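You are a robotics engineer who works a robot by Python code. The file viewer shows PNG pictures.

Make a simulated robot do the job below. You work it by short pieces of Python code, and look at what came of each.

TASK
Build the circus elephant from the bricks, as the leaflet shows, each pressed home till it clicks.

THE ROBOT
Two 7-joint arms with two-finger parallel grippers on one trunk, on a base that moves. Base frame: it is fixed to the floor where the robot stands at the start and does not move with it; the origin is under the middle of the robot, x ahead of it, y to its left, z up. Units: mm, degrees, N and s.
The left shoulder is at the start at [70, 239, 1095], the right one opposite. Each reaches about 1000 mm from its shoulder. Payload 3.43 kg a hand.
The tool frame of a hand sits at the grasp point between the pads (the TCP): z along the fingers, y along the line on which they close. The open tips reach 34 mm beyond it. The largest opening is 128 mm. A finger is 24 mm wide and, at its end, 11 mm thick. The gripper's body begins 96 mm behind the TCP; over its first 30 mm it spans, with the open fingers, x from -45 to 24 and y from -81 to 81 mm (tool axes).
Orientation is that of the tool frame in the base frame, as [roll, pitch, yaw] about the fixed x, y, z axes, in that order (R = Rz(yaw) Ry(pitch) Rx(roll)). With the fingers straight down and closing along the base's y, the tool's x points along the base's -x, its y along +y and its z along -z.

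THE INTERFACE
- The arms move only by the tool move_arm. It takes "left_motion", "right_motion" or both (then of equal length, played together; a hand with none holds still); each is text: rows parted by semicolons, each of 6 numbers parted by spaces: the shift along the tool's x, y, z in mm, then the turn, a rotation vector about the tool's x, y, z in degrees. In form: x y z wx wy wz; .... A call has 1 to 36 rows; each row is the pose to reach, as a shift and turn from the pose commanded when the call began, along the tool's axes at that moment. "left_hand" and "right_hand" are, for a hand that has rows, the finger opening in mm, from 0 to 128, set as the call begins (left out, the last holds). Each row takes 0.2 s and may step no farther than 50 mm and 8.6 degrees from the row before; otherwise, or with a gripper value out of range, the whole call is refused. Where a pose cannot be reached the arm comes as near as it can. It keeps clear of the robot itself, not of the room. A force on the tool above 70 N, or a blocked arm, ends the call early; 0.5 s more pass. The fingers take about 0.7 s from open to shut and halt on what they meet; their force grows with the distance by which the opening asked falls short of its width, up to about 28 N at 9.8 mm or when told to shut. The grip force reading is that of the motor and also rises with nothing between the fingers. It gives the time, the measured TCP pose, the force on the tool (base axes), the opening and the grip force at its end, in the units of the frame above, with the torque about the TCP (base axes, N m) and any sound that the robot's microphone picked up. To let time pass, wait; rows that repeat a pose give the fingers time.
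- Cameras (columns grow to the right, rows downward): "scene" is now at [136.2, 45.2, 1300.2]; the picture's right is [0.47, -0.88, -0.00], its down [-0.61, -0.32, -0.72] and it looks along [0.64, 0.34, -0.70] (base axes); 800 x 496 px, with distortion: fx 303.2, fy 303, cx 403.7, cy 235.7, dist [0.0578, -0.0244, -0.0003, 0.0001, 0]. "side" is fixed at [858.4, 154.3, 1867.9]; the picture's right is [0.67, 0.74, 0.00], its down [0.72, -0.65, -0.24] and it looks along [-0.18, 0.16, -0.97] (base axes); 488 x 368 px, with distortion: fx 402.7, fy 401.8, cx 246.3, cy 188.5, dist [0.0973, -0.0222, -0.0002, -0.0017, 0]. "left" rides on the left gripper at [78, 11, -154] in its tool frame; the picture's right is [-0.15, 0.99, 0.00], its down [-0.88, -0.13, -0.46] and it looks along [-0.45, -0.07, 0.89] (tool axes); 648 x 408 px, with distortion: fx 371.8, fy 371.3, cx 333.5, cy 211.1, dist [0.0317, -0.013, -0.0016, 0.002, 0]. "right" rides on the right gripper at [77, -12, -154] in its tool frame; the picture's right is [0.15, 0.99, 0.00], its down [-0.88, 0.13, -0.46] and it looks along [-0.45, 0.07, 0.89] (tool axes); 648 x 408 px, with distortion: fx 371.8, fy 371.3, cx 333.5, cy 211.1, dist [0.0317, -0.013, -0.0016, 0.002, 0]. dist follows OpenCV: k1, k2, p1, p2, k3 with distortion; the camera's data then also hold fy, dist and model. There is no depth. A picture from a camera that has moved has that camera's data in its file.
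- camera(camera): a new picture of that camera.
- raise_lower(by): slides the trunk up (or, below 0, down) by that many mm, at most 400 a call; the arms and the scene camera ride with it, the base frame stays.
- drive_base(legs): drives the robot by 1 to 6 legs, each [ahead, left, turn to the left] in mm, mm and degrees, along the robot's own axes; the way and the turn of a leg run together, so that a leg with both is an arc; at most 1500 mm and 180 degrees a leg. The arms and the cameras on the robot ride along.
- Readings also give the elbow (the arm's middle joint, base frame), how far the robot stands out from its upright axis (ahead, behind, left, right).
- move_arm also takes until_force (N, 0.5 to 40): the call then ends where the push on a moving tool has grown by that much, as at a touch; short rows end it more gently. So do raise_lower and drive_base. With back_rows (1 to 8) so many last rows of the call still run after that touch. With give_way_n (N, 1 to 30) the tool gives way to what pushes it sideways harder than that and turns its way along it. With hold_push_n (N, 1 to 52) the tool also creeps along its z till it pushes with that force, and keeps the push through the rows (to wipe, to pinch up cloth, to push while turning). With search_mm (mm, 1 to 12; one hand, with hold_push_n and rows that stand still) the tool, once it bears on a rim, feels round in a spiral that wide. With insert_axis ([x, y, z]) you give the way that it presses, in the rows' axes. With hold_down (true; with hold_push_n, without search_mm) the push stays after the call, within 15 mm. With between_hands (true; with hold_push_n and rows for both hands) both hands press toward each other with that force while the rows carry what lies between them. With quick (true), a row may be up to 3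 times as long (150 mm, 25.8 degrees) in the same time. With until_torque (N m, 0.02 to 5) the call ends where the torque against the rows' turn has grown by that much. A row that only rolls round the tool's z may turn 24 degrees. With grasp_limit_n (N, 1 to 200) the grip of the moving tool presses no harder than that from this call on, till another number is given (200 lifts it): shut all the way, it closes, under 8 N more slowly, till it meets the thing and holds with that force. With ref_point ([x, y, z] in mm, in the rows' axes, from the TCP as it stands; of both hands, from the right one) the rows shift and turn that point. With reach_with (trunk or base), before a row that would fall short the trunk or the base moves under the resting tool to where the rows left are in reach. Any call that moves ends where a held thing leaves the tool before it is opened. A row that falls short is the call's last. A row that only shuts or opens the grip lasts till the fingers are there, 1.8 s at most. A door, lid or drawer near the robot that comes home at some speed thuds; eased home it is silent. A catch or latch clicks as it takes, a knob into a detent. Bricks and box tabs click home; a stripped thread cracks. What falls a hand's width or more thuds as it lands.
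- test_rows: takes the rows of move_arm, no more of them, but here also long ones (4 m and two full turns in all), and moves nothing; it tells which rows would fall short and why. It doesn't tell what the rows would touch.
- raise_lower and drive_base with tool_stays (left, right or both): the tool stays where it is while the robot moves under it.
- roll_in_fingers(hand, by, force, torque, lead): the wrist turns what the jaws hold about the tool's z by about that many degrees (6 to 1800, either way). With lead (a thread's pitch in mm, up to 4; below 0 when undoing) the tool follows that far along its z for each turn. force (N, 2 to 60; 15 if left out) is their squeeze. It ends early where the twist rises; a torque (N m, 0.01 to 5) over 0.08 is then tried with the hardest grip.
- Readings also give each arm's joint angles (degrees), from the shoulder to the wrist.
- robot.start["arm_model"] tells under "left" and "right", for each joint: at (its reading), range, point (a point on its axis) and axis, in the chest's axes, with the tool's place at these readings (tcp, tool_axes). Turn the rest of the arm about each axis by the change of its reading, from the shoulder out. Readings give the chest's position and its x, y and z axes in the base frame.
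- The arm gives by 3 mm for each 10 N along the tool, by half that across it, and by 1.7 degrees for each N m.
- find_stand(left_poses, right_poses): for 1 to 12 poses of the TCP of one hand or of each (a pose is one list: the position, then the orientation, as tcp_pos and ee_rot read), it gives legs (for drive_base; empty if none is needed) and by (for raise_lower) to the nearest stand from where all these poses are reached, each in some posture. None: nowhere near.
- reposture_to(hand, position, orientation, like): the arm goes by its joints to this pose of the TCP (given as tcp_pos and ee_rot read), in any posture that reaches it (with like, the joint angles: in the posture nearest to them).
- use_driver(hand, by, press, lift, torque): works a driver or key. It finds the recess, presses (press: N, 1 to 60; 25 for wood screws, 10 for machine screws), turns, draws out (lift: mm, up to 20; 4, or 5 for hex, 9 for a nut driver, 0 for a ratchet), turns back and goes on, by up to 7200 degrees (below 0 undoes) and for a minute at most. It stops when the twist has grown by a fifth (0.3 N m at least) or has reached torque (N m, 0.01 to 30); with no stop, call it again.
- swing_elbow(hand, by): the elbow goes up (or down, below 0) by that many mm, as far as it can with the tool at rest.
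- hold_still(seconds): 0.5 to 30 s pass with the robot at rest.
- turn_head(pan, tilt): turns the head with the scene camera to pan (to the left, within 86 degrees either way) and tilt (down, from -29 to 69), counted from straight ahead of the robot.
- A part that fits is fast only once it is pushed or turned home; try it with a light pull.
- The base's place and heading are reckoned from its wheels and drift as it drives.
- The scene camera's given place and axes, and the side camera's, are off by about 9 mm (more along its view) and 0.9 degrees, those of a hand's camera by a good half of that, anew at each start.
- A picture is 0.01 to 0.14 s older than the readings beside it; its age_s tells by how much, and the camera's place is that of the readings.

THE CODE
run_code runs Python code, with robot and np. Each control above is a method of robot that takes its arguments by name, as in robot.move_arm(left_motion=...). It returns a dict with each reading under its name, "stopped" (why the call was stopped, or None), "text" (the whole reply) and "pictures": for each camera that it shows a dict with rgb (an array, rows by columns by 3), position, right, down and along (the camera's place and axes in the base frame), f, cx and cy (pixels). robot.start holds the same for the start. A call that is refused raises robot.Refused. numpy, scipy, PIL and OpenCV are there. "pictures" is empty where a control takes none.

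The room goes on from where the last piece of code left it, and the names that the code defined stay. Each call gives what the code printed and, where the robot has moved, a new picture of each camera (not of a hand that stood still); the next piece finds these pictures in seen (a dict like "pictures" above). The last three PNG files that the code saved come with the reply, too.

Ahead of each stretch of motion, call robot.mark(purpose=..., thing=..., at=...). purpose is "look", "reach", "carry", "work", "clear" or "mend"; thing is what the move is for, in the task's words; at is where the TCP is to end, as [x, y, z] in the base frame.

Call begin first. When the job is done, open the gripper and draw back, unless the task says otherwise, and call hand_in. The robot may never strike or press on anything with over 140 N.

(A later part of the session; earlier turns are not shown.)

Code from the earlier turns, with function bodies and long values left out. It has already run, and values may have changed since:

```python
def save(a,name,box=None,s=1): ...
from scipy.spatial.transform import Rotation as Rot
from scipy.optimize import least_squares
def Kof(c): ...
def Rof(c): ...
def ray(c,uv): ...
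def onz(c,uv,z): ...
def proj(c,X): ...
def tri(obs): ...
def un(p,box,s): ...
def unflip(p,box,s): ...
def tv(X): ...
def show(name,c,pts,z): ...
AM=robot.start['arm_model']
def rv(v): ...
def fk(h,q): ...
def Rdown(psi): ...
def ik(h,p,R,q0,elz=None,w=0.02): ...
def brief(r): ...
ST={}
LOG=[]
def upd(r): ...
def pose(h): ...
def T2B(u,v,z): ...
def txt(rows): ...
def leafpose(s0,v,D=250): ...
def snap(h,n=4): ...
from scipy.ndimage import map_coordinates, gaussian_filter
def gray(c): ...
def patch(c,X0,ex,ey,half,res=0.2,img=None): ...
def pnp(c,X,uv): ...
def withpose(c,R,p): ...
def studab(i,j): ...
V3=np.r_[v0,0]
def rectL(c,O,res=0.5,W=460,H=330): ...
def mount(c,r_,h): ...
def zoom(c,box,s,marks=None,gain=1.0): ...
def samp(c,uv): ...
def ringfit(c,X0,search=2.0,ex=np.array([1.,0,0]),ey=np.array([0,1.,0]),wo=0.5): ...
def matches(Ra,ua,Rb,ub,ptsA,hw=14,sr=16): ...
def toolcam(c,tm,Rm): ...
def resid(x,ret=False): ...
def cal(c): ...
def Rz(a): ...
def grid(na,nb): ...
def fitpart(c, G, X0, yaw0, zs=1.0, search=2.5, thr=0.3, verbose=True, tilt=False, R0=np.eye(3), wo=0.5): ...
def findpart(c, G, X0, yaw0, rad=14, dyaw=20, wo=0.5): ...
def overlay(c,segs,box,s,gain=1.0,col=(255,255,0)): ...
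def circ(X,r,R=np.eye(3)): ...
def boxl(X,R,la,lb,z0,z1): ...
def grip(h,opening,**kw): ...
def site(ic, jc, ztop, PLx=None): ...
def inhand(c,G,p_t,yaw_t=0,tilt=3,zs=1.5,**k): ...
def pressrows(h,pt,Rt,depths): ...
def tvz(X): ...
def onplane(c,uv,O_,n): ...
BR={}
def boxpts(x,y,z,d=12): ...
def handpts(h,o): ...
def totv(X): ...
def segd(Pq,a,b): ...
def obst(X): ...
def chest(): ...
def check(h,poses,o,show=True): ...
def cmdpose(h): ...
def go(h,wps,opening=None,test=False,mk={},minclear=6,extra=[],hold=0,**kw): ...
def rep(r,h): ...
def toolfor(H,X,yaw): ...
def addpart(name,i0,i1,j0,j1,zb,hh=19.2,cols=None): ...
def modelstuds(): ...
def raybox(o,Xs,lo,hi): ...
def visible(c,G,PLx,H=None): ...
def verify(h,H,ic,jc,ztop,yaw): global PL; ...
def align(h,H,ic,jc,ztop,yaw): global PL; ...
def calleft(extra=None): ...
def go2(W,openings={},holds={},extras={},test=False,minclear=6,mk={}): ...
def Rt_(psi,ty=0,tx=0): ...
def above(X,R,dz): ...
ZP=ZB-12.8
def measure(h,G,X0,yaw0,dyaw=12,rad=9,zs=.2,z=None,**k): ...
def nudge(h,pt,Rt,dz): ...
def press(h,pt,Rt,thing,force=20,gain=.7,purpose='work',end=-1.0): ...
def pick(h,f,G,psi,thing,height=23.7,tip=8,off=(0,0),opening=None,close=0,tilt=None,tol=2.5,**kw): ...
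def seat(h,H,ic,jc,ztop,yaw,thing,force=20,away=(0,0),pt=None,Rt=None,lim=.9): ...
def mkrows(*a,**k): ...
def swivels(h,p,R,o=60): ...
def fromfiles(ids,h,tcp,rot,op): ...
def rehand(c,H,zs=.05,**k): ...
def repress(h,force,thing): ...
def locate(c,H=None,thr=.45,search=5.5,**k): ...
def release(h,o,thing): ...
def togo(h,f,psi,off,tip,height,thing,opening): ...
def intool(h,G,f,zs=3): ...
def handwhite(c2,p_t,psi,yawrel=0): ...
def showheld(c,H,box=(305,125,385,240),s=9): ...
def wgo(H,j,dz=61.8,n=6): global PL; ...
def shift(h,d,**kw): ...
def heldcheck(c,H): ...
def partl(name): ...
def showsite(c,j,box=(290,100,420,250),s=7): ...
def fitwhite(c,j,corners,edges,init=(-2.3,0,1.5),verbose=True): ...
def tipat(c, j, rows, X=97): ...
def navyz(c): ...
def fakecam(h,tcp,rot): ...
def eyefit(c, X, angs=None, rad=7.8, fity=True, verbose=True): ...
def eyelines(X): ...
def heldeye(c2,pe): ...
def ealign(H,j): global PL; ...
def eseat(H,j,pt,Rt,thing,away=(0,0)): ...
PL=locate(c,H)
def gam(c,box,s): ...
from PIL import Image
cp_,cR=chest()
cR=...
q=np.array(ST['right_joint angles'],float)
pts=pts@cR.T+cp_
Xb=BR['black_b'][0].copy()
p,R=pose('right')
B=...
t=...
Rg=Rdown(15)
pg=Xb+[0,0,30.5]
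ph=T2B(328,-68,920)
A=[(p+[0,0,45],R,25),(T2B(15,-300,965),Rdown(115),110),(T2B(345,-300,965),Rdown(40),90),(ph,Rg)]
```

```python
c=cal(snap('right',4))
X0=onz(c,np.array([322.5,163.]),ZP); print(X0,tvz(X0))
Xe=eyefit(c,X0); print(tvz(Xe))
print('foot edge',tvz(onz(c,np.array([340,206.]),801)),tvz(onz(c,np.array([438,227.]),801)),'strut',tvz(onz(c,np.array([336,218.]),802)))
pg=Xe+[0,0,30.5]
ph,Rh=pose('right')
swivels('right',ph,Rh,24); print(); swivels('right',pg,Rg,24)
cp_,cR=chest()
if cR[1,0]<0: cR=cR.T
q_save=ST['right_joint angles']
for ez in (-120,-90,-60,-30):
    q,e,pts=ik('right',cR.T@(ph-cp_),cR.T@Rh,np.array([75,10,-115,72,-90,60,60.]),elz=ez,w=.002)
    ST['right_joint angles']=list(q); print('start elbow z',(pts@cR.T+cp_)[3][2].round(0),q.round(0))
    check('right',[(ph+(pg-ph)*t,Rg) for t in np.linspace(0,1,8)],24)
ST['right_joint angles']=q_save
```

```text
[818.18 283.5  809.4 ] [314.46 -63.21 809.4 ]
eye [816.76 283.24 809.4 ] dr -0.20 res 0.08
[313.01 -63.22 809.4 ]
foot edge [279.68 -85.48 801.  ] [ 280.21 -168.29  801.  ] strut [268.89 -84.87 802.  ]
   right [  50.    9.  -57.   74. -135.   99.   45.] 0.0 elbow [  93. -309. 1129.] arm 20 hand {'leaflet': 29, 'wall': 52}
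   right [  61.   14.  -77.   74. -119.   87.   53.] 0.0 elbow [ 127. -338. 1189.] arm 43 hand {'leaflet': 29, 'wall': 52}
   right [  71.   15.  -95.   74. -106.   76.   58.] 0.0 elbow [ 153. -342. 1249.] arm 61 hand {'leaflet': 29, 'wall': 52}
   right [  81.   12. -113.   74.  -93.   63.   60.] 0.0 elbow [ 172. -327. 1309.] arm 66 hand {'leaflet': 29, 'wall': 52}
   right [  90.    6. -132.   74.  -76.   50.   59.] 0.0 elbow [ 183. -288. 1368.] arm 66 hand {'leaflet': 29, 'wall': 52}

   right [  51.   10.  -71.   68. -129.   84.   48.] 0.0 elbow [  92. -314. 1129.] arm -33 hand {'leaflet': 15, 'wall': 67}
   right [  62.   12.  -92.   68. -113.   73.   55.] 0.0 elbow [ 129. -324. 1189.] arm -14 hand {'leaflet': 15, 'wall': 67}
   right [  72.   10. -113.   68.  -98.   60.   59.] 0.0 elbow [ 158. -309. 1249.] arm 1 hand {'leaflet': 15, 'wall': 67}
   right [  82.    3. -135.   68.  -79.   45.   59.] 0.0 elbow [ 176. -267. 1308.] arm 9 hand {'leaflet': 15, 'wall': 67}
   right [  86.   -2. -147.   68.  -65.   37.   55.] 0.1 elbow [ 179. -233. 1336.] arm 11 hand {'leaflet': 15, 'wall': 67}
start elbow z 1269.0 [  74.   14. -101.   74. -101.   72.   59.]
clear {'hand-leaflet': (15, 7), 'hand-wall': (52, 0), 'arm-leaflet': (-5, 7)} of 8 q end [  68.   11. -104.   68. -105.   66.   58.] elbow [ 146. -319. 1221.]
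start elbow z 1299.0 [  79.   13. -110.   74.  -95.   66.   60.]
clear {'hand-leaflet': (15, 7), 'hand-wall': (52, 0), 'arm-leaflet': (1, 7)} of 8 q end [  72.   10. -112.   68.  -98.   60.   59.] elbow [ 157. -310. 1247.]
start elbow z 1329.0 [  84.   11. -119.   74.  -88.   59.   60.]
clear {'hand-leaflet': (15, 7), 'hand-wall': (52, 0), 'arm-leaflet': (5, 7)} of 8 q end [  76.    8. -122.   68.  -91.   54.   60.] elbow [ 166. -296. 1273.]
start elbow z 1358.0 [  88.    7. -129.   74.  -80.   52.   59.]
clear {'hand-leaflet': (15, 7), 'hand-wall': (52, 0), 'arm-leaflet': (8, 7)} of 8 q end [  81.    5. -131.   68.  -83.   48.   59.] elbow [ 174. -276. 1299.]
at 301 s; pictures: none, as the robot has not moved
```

```python
robot.mark(purpose='reach',thing='second black eye',at=list(pg))
r=upd(robot.swing_elbow(hand='right',by=195)); rep(r,'right'); print(r['text'][:300])
if not r['stopped']:
    r=go('right',[(pg+[0,0,14],Rg)],minclear=3,extra=[(pg,Rg)],mk=dict(step=25),until_force=6)
    c=cal(snap('right',4)); Xe=eyefit(c,Xe); print(tvz(Xe), 'in tool',c['R'].T@(Xe-c['tcp']))
    for n in ['scene','side']:
        im=Image.fromarray(robot.camera(camera=n)['pictures'][n]['rgb']); box=(470,200,690,380) if n=='scene' else (190,160,370,310)
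        im=im.crop(box); im.resize((im.width*5,im.height*5),Image.BICUBIC).save(f'/tmp/v_{n}.png')
```

```text
t 302.9 stop None | right [832.2, 281.1, 921.0] [-179.9, 0.0, 15.1] F [0.0, -0.1, 1.0] T [-0.01, -0.02, -0.01] open 24.2 grip 0.1 q [  88.    9. -127.   76.  -82.   53.   60.] elb [ 184. -306. 1358.]
time_s: 302.9
left_tcp_pos: [471.6, 622.9, 999.7]
left_ee_rot: [179.8, -0.1, 99.6]
left_wrist_force: [-0.1, -0.5, 0.2]
left_wrist_torque: [0.0, 0.0, 0.02]
left_opening: 108.7
left_grip_force: 0.1
left_joint angles: [73.5, 74.8, -104.6, 139.7, 62.7, -74.3, -21.2]
left_elbow: [273.4, 878.9, 1341.7]
ri
clear {'hand-leaflet': (15, 4), 'hand-wall': (55, 0), 'arm-leaflet': (7, 4)} of 5 q end [  80.    6. -129.   68.  -85.   49.   60.] elbow [ 173. -281. 1294.]
t 306.2 stop None | right [817.6, 282.1, 853.5] [-179.9, 0.0, 15.1] F [-0.1, -0.1, -0.1] T [-0.05, -0.02, 0.03] open 24.2 grip 0.0 q [  80.    8. -126.   72.  -88.   51.   61.] elb [ 174. -295. 1301.]
eye [817.66 281.49 809.4 ] dr -0.22 res 0.14
[313.59 -65.1  809.4 ] in tool [-0.1   0.68 44.1 ]
at 306 s; pictures: scene, right, side, v_scene.png, v_side.png
```

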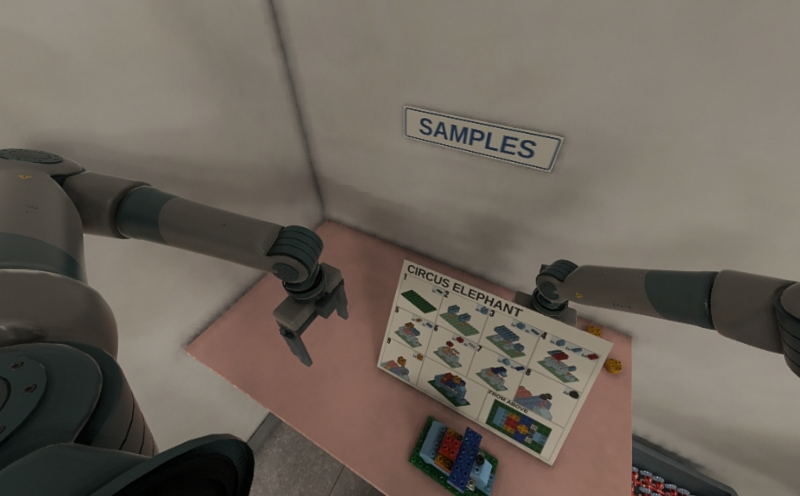

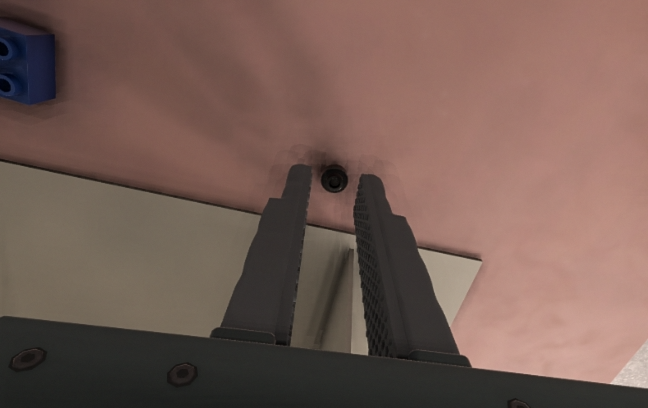

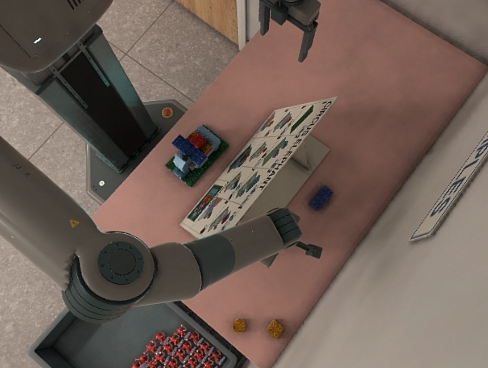

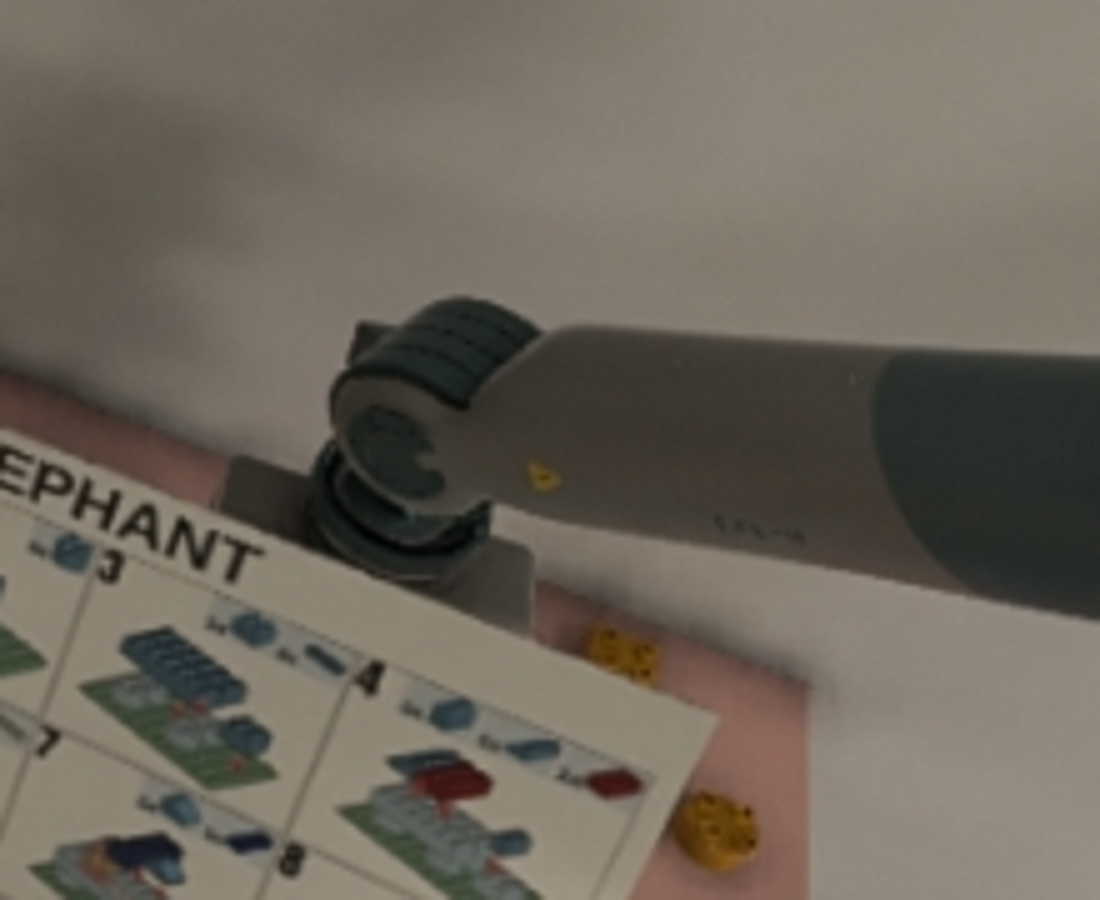

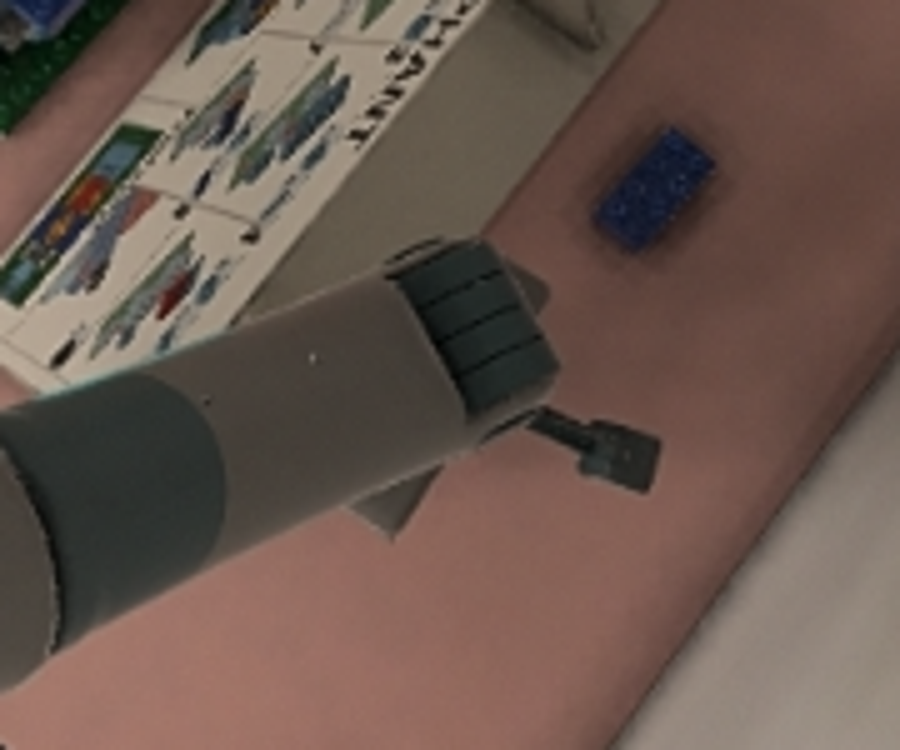

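```python
robot.mark(purpose='reach',thing='second black eye',at=list(Xe+[0,0,30.5]))
r=upd(robot.move_arm(right_motion='1.4 0.5 8 0 0 0; 1.9 0.68 13.5 0 0 0',until_force=6)); rep(r,'right')
c=cal(snap('right',5)); Xe2=eyefit(c,Xe); pe=c['R'].T@(Xe2-c['tcp']); print(tvz(Xe2),'in tool',pe, c['tcp'])
save(zoom(c,(280,140,400,230),8,marks=[proj(c,Xe2[None])[0]],gain=1.8),'/tmp/z.png') if 'save' in globals() else None
```

```text
t 307.4 stop None | right [819.3, 282.6, 839.8] [-179.9, 0.0, 15.1] F [0.2, 0.1, -0.3] T [0.0, -0.02, -0.01] open 24.2 grip 0.1 q [  79.    7. -126.   69.  -88.   51.   60.] elb [ 170. -292. 1288.]
eye [817.07 282.35 809.4 ] dr -0.21 res 0.38
[313.16 -64.15 809.4 ] in tool [-2.22 -0.29 30.4 ] [819.3 282.6 839.8]
at 307 s; pictures: scene, right, side, z.png
```

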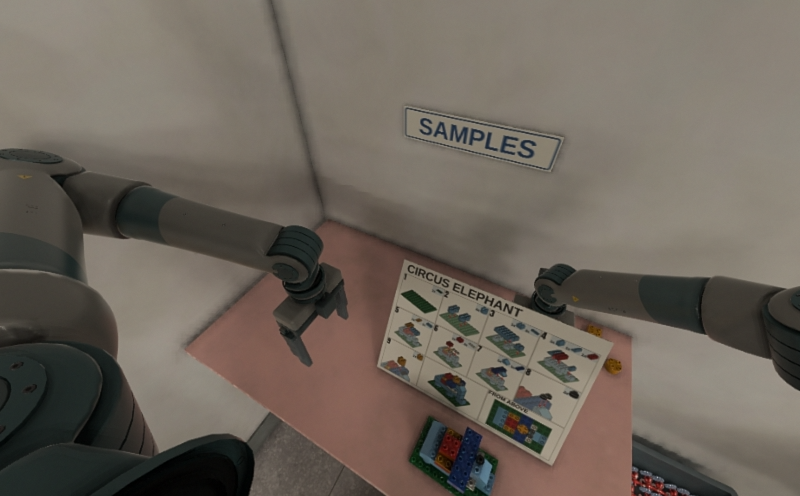

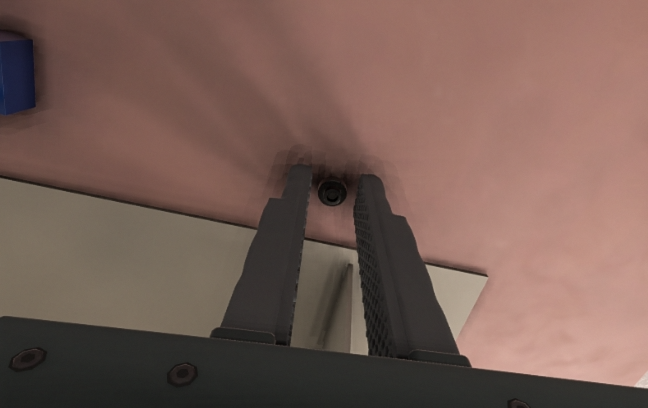

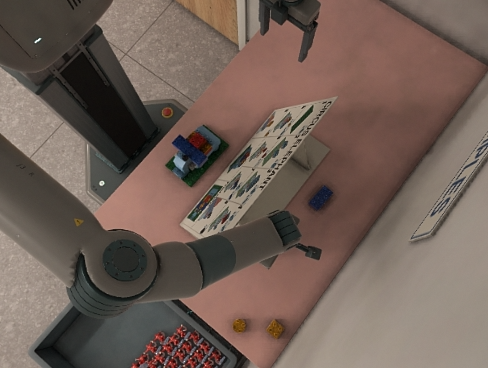

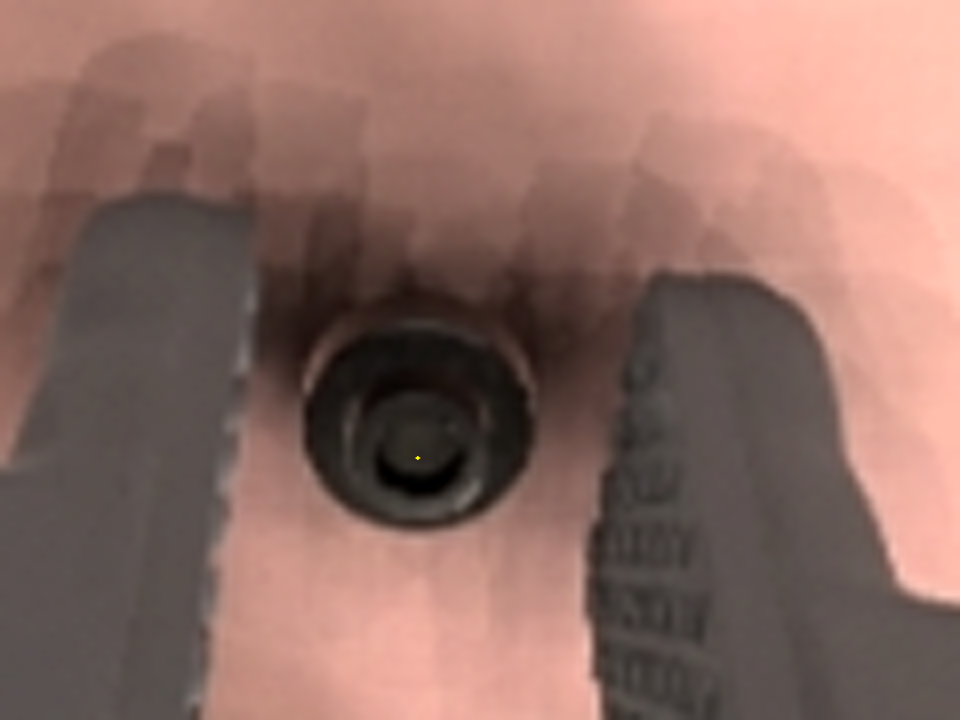

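```python
c_open=c
r=grip('right',0,grasp_limit_n=18)
c2=cal(snap('right',5))
save(zoom(c2,(280,140,400,230),8,gain=1.8),'/tmp/z.png')
```

```text
t 308.3 stop None | right [819.8, 282.9, 840.0] [-180.0, 0.4, 15.1] F [0.8, 0.6, -0.1] T [0.01, 0.0, 0.01] open 14.4 grip 16.6 q [  79.    7. -126.   69.  -87.   51.   60.] elb [ 172. -291. 1290.]
at 308 s; pictures: scene, right, side, z.png
```

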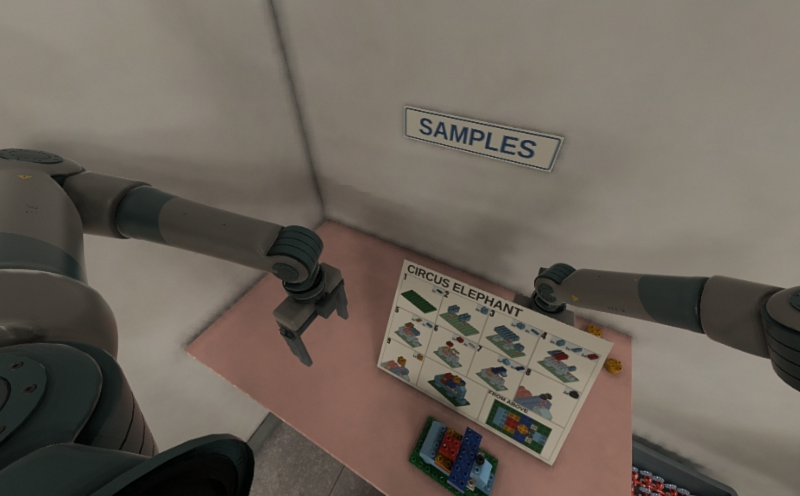

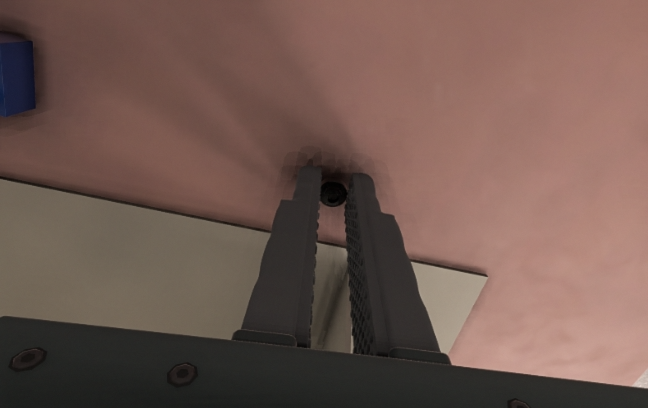

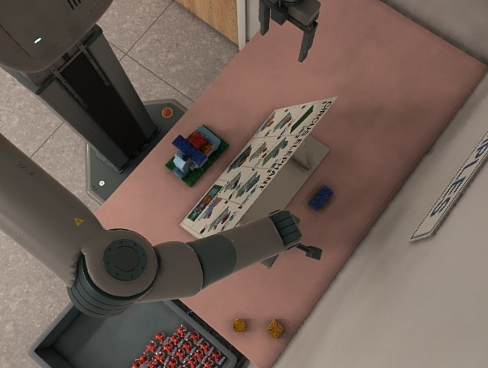

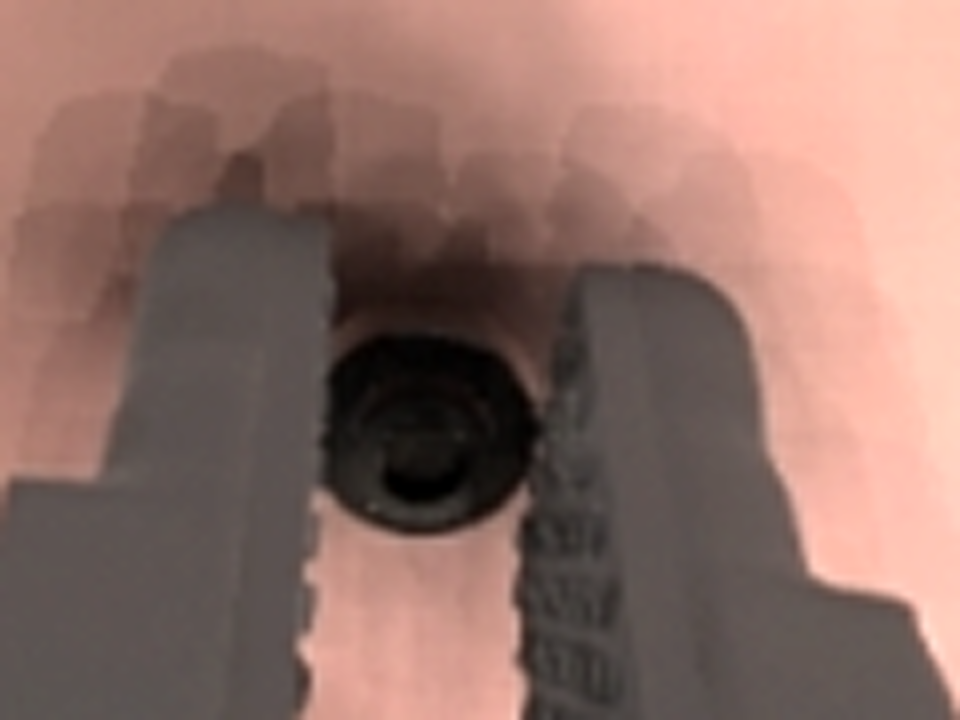

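```python
robot.mark(purpose='mend',thing='second black eye',at=list(pose('right')[0]+[0,0,1.7]))
r=grip('right',19)
r=upd(robot.move_arm(right_motion='0 0 -1.7 0 0 0')); rep(r,'right')
c_open=cal(snap('right',5))
r=grip('right',0,grasp_limit_n=18)
c2=cal(snap('right',5))
save(np.hstack([zoom(c_open,(300,160,370,220),8,gain=1.8),zoom(c2,(300,160,370,220),8,gain=1.8)]),'/tmp/z.png')
```

```text
t 309.2 stop None | right [819.1, 283.1, 840.3] [-179.8, -0.1, 15.0] F [0.1, -1.0, 1.0] T [0.0, -0.01, 0.03] open 18.7 grip 0.0 q [  79.    7. -126.   69.  -88.   51.   60.] elb [ 170. -294. 1291.]
t 309.8 stop None | right [819.3, 282.8, 841.9] [-179.8, 0.0, 15.0] F [0.3, -0.1, 0.6] T [0.0, 0.04, -0.03] open 18.7 grip 0.1 q [  79.    7. -126.   69.  -88.   51.   60.] elb [ 173. -291. 1290.]
t 310.5 stop None | right [819.9, 282.7, 842.4] [180.0, 0.0, 15.0] F [0.2, -0.6, -0.5] T [-0.03, 0.0, -0.04] open 8.5 grip 19.4 q [  79.    7. -126.   69.  -88.   51.   60.] elb [ 173. -291. 1290.]
at 311 s; pictures: scene, right, side, z.png
```

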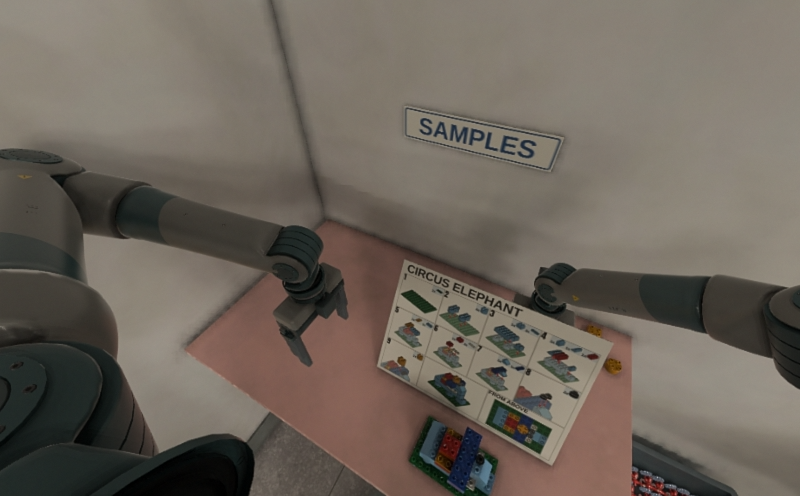

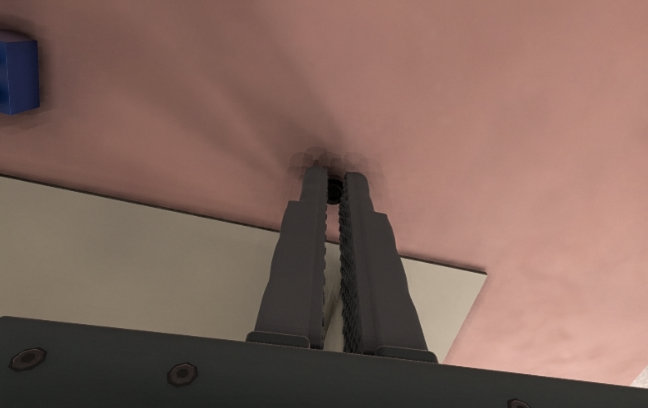

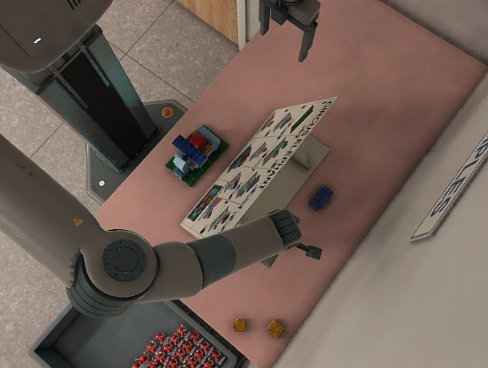

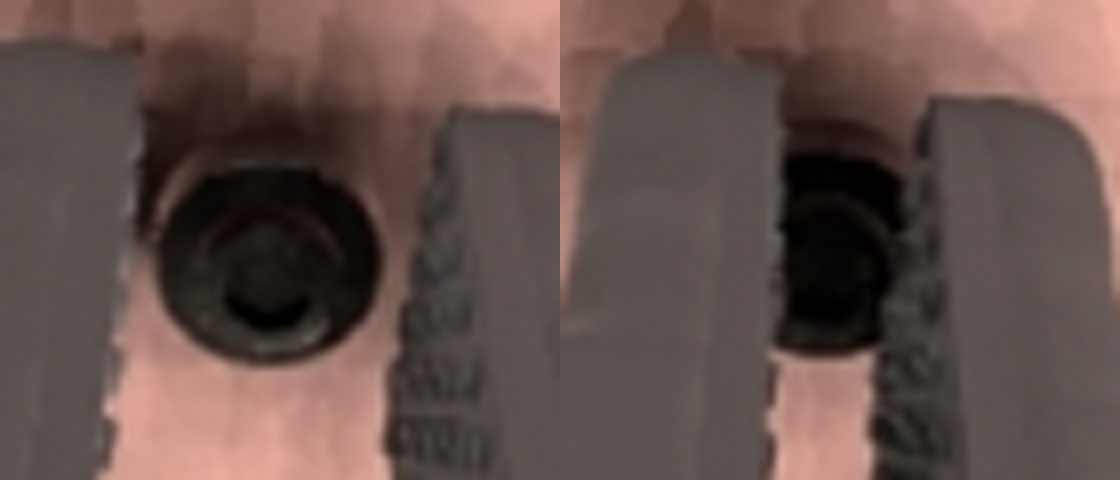

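```python
def eyefit2(c,X,angs,rad=7.8):
    X=np.array(X,float); red=gaussian_filter(c['rgb'][...,0].astype(float),.4)
    d=X-c['position']; a0=np.arctan2(d[1],d[0]); A=np.radians(angs)
    def pts(x): return X+np.r_[x[:2],0]+np.c_[(rad+x[2])*np.cos(A+a0),(rad+x[2])*np.sin(A+a0),np.full(len(A),-4.5)]
    x=np.zeros(3)
    for sr in (2.5,1.5,1.):
        uv=proj(c,pts(x)); n=proj(c,pts(x+[0,0,.1]))-uv; n/=np.linalg.norm(n,axis=1)[:,None]
        t=np.arange(-sr-1,sr+1.01,.1); E=[]
        for p,m in zip(uv,n):
            q=p+t[:,None]*m; v=map_coordinates(red,[q[:,1],q[:,0]],order=3); g=np.gradient(v)[10:-10]; E.append(p+t[10+g.argmax()]*m)
        E=np.array(E)
        s=least_squares(lambda y: np.r_[((proj(c,pts(y))-E)*n).sum(1)/.2,y[2]/.3,y[:2]/20],x,loss='soft_l1'); x=s.x
    print('dr %.2f res %.2f'%(x[2],np.abs(s.fun[:-3]*.2).mean()))
    return X+np.r_[x[:2],0]
for cc,an in ((c_open,np.r_[-60:61:10,120:241:10]),(c2,np.r_[-25:26:10,155:206:10])):
    X=cc['tcp']+cc['R']@[-2.2,0,31.2]
    Xa=eyefit(cc,X,angs=an,verbose=False); Xb_=eyefit2(cc,X,an); print(cc['R'].T@(Xa-cc['tcp']),cc['R'].T@(Xb_-cc['tcp']))
pe=c2['R'].T@(Xb_-c2['tcp'])
img=zoom(c2,(300,160,370,220),10,marks=list(proj(c2,np.vstack(eyelines(Xb_))[::3])),gain=2.2)
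save(img,'/tmp/z.png')
# first eye when seated, for comparison
for r_ in LOG[-12:]:
    print(r_['time_s'],r_['right_tcp_pos'],r_['right_opening'],list(r_['pictures']))
```

```text
dr -0.25 res 0.21
[-3.51  0.52 31.2 ] [-2.21  0.35 31.2 ]
dr -0.23 res 0.20
[-1.55  0.17 31.2 ] [-1.55  0.06 31.2 ]
264.9 [501.8, 252.9, 903.2] 41.4 []
268.3 [467.2, 145.0, 858.3] 41.4 []
269.3 [468.9, 146.6, 841.3] 23.6 []
271.3 [467.9, 147.2, 839.4] 8.3 []
273.2 [509.2, 260.2, 933.1] 8.3 []
275.9 [509.0, 258.6, 927.0] 8.3 []
294.8 [510.1, 258.0, 922.7] 24.2 []
300.6 [832.1, 281.4, 920.8] 24.2 []
306.2 [817.6, 282.1, 853.5] 24.2 []
308.3 [819.8, 282.9, 840.0] 14.4 []
309.2 [819.1, 283.1, 840.3] 18.7 []
310.5 [819.9, 282.7, 842.4] 8.5 []
at 311 s; pictures: z.png
```

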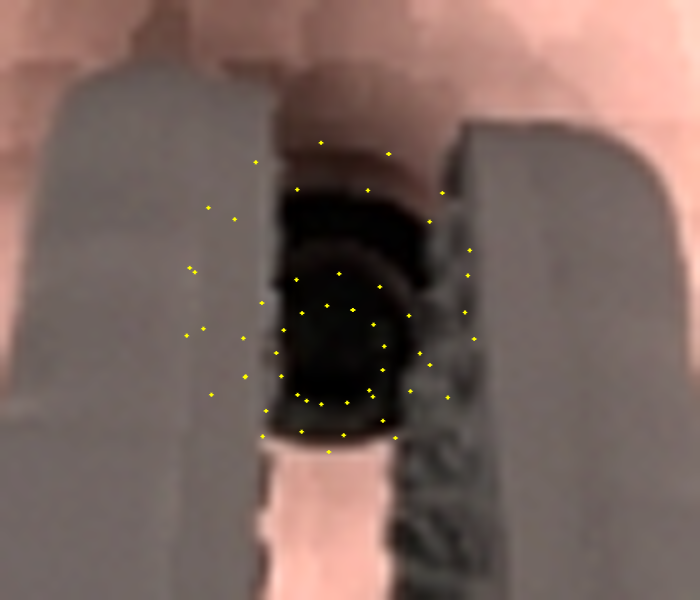

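```python
He=heldeye(c2,[-1.55,0.05,31.2])
pt,Rt=toolfor(He,site(7,2,83.2),PL['yaw']+180); print(pt,Rot.from_matrix(Rt).as_euler('xyz',degrees=True))
p,R=pose('right')
ph=pt+[0,0,10.5]+Rz(PL['yaw'])@[-1.5,-1.5,0]
W=[(T2B(316,-65,890),R,25),(T2B(345,-300,965),Rdown(40),100),(T2B(15,-300,975),Rdown(115),110),(ph+[0,0,35],Rt,22),(ph,Rt)]
robot.mark(purpose='carry',thing='second black eye',at=list(ph))
r=go('right',W,test=True)
for k in (0,): 
    rows,poses=mkrows(p,R,W); check('right',poses[:3],9); check('right',poses[3:],9)
```

```text
[490.65 254.98 922.98] [-180.      0.   -171.49]
clear {'hand-leaflet': (18, 0), 'hand-wall': (53, 4), 'arm-leaflet': (25, 0)} of 27 q end [  91.   -3. -136.  129. -123.   56.  -36.] elbow [ 182. -221. 1374.]
NOT MOVED 27 rows; every row is in reach
clear {'hand-leaflet': (18, 0), 'hand-wall': (58, 2), 'arm-leaflet': (25, 0)} of 3 q end [  86.   16. -126.   79.  -86.   53.   51.] elbow [ 172. -359. 1346.]
clear {'hand-leaflet': (30, 0), 'hand-wall': (53, 1), 'arm-leaflet': (69, 0)} of 24 q end [  91.   -3. -136.  129. -123.   56.  -36.] elbow [ 182. -221. 1373.]
at 311 s; pictures: scene, side
```

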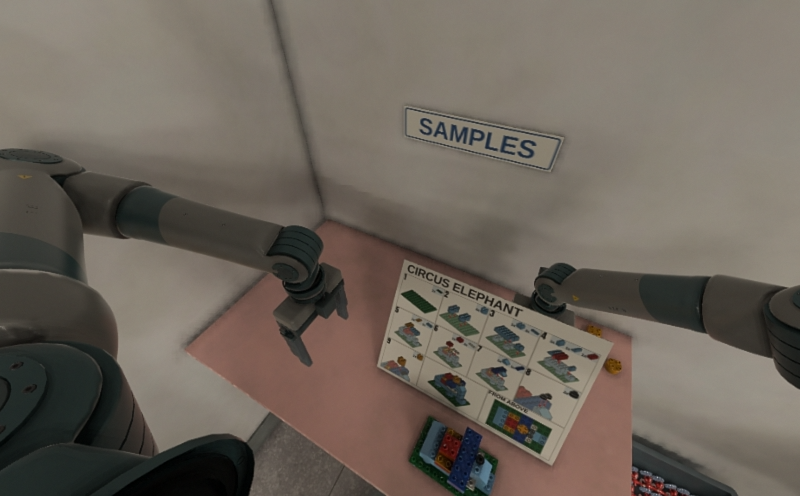

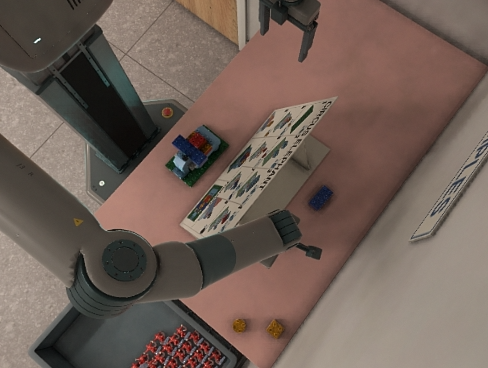

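```python
r=go('right',W,minclear=14)
c,pt,Rt=ealign(He,2)
X=c['tcp']+c['R']@He['p']
Xh=eyefit2(c,X,np.r_[-25:26:10,155:206:10]); print('in hand',c['R'].T@(Xh-c['tcp']))
mk=list(proj(c,np.array([PL['p']+Rz(PL['yaw'])@g for g in PL['G']])))+list(proj(c,circ(site(7,2,76.8),4.7)[::4]))
save(zoom(c,(250,100,450,260),5,marks=mk,gain=1.6),'/tmp/z.png')
```

```text
clear {'hand-leaflet': (18, 0), 'hand-wall': (53, 4), 'arm-leaflet': (25, 0)} of 27 q end [  91.   -3. -136.  129. -123.   56.  -36.] elbow [ 182. -221. 1374.]
t 316.4 stop None | right [488.3, 253.0, 932.1] [-179.9, 0.1, -171.6] F [0.0, -0.5, 0.7] T [0.02, 0.03, 0.0] open 8.4 grip 19.8 q [  80.    6. -125.  130. -122.   71.  -45.] elb [ 170. -285. 1294.]
fit n=23/23 [495.19 294.91 809.74   8.24] err max 0.66 med 0.29 score min 0.69
to go [ 3.27  0.44 -7.96] [ 0.08  0.11 -0.16]
dr -0.31 res 0.31
in hand [-1.44  0.03 31.2 ]
at 316 s; pictures: scene, right, side, z.png
```

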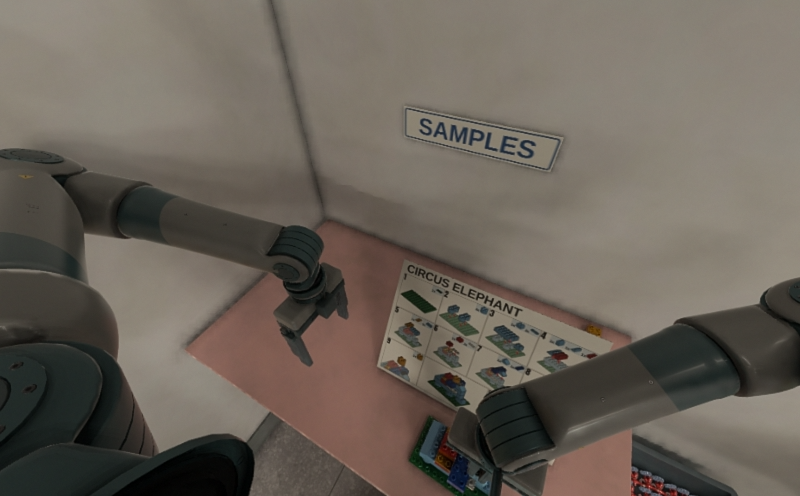

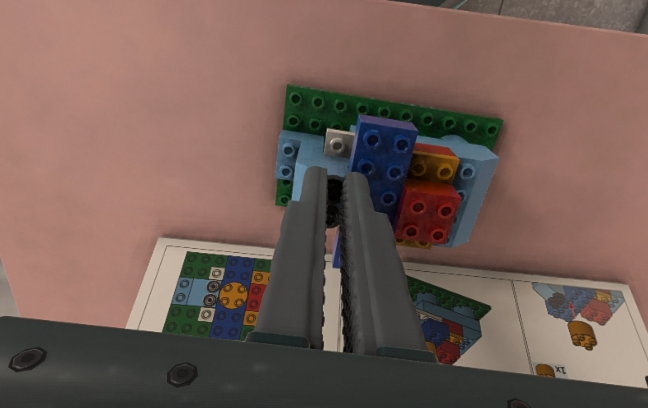

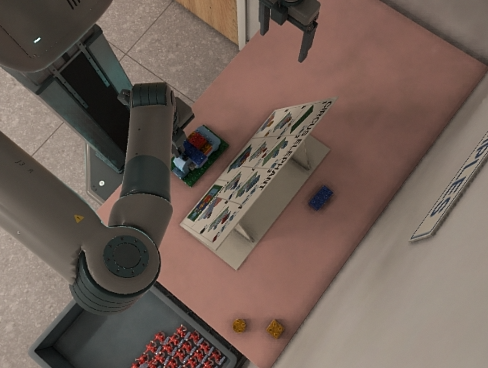

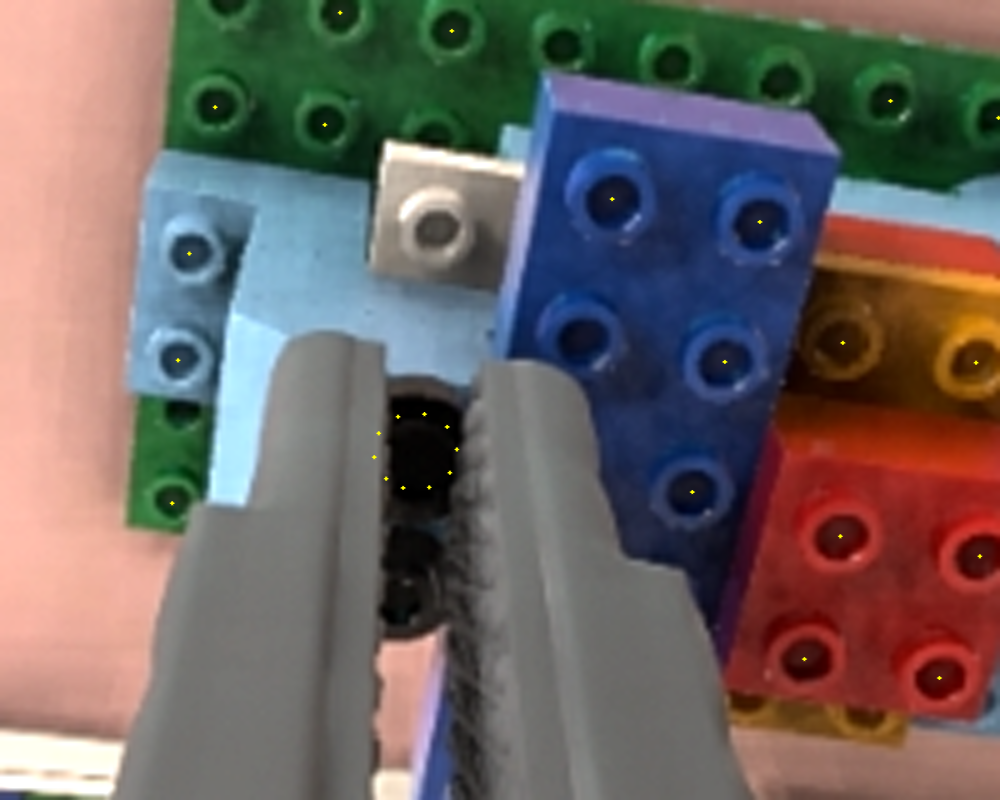

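```python
He['p']=np.array([-1.5,0.04,31.2]); pt,Rt=toolfor(He,site(7,2,83.2),PL['yaw']+180)
robot.mark(purpose='carry',thing='second black eye',at=list(pt+[0,0,5.6]))
nudge('right',pt+Rz(PL['yaw'])@[-0.35,0,0],Rt,5.6)
c,pt,Rt=ealign(He,2)
mk=list(proj(c,np.array([PL['p']+Rz(PL['yaw'])@g for g in PL['G']])))
save(zoom(c,(250,100,450,260),5,marks=mk,gain=1.6),'/tmp/z.png')
```

```text
t 316.9 stop None | right [489.2, 254.5, 930.2] [-179.9, 0.1, -171.6] F [-0.5, 0.4, 0.5] T [0.0, -0.04, -0.01] open 8.4 grip 19.6 q [  80.    6. -125.  130. -123.   71.  -46.] elb [ 176. -282. 1294.]
fit n=24/24 [494.14 295.12 810.39   8.2 ] err max 0.71 med 0.26 score min 0.59
to go [ 1.18 -0.54 -5.41] [ 0.08  0.11 -0.2 ]
at 317 s; pictures: scene, side, z.png
```

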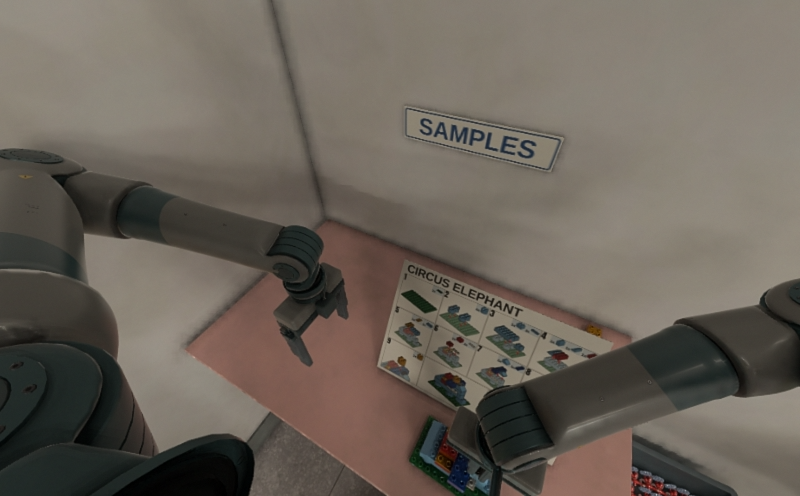

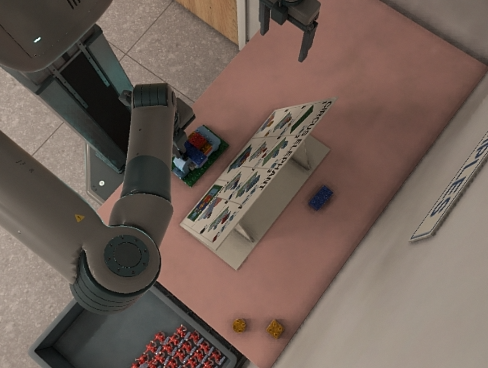

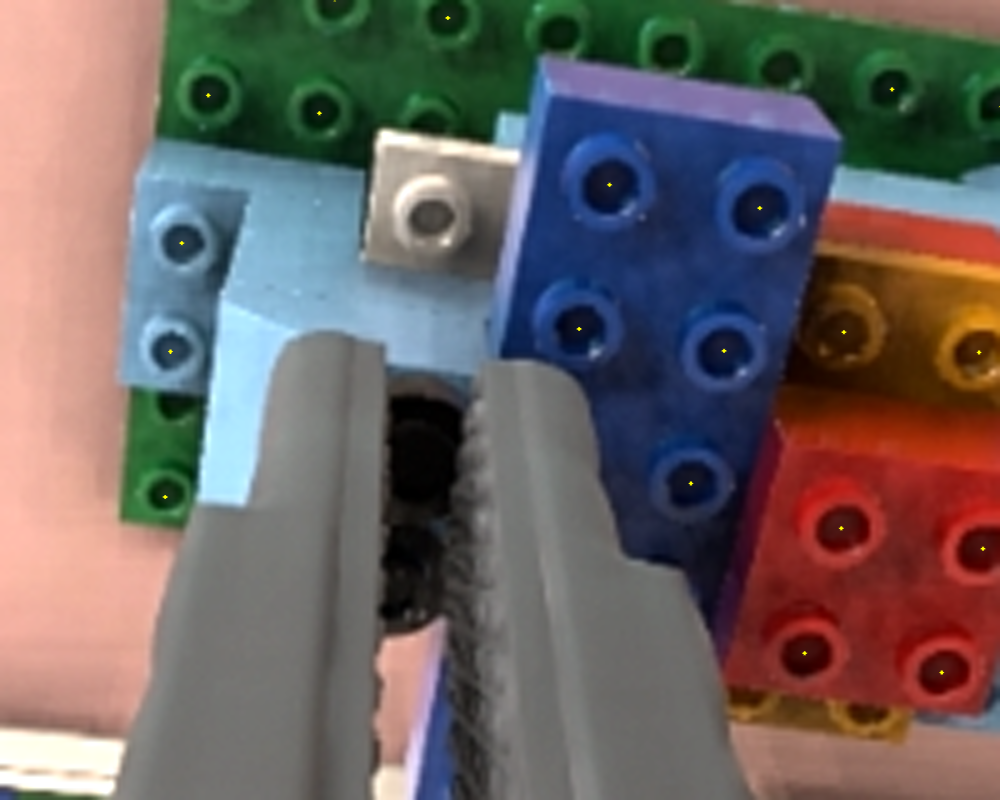

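```python
robot.mark(purpose='work',thing='second black eye',at=list(pt))
nudge('right',pt+Rz(PL['yaw'])@[0.1,0.05,0],Rt,5.0)
c,pt,Rt=ealign(He,2)
if np.linalg.norm((pt-c['tcp'])[:2])<0.9:
    r=upd(robot.move_arm(right_motion='0 0 0 0 0 0',hold_push_n=10,search_mm=1.5)); rep(r,'right'); LOG.append(r)
    print([l for l in r['text'].split('\n') if not l.startswith(('left','right','chest'))])
    c,pt,Rt=ealign(He,2)
save(zoom(c,(250,100,450,260),5,gain=1.6),'/tmp/z.png')
```

```text
t 317.5 stop None | right [493.2, 253.2, 929.9] [179.7, -0.2, -171.9] F [-0.4, 0.0, 0.0] T [0.01, 0.02, -0.01] open 8.4 grip 20.3 q [  80.    7. -125.  129. -123.   70.  -46.] elb [ 173. -289. 1296.]
fit n=24/24 [495.99 294.25 810.48   8.63] err max 0.72 med 0.27 score min 0.59
to go [-0.58  0.12 -5.02] [-0.27 -0.24  0.53]
t 335.0 stop None | right [492.8, 254.9, 923.4] [179.7, -0.5, -172.6] F [-2.1, 1.8, 7.1] T [0.03, 0.01, 0.01] open 8.4 grip 19.6 q [  78.    8. -124.  128. -123.   71.  -48.] elb [ 166. -297. 1280.]
   >> the right tool went since the first touch: [1.0, 0.4, -0.9]
   >> heard: click
['time_s: 335.0', 'the right tool went since the first touch: [1.0, 0.4, -0.9]', 'trunk travel left (down, up): [-870.0, 70.0]', 'robot x, y, heading: [187.9, 208.5, 10.1]', 'stands out: [571.0, 299.0, 719.0, 355.0]', 'head pan, tilt: [27.9, 43.8]', 'heard: click']
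fit n=22/22 [496.2  295.64 809.26   8.05] err max 0.56 med 0.24 score min 0.68
to go [-0.42 -0.18  0.26] [-0.23 -0.54  0.65]
at 335 s; pictures: scene, right, side, z.png
```

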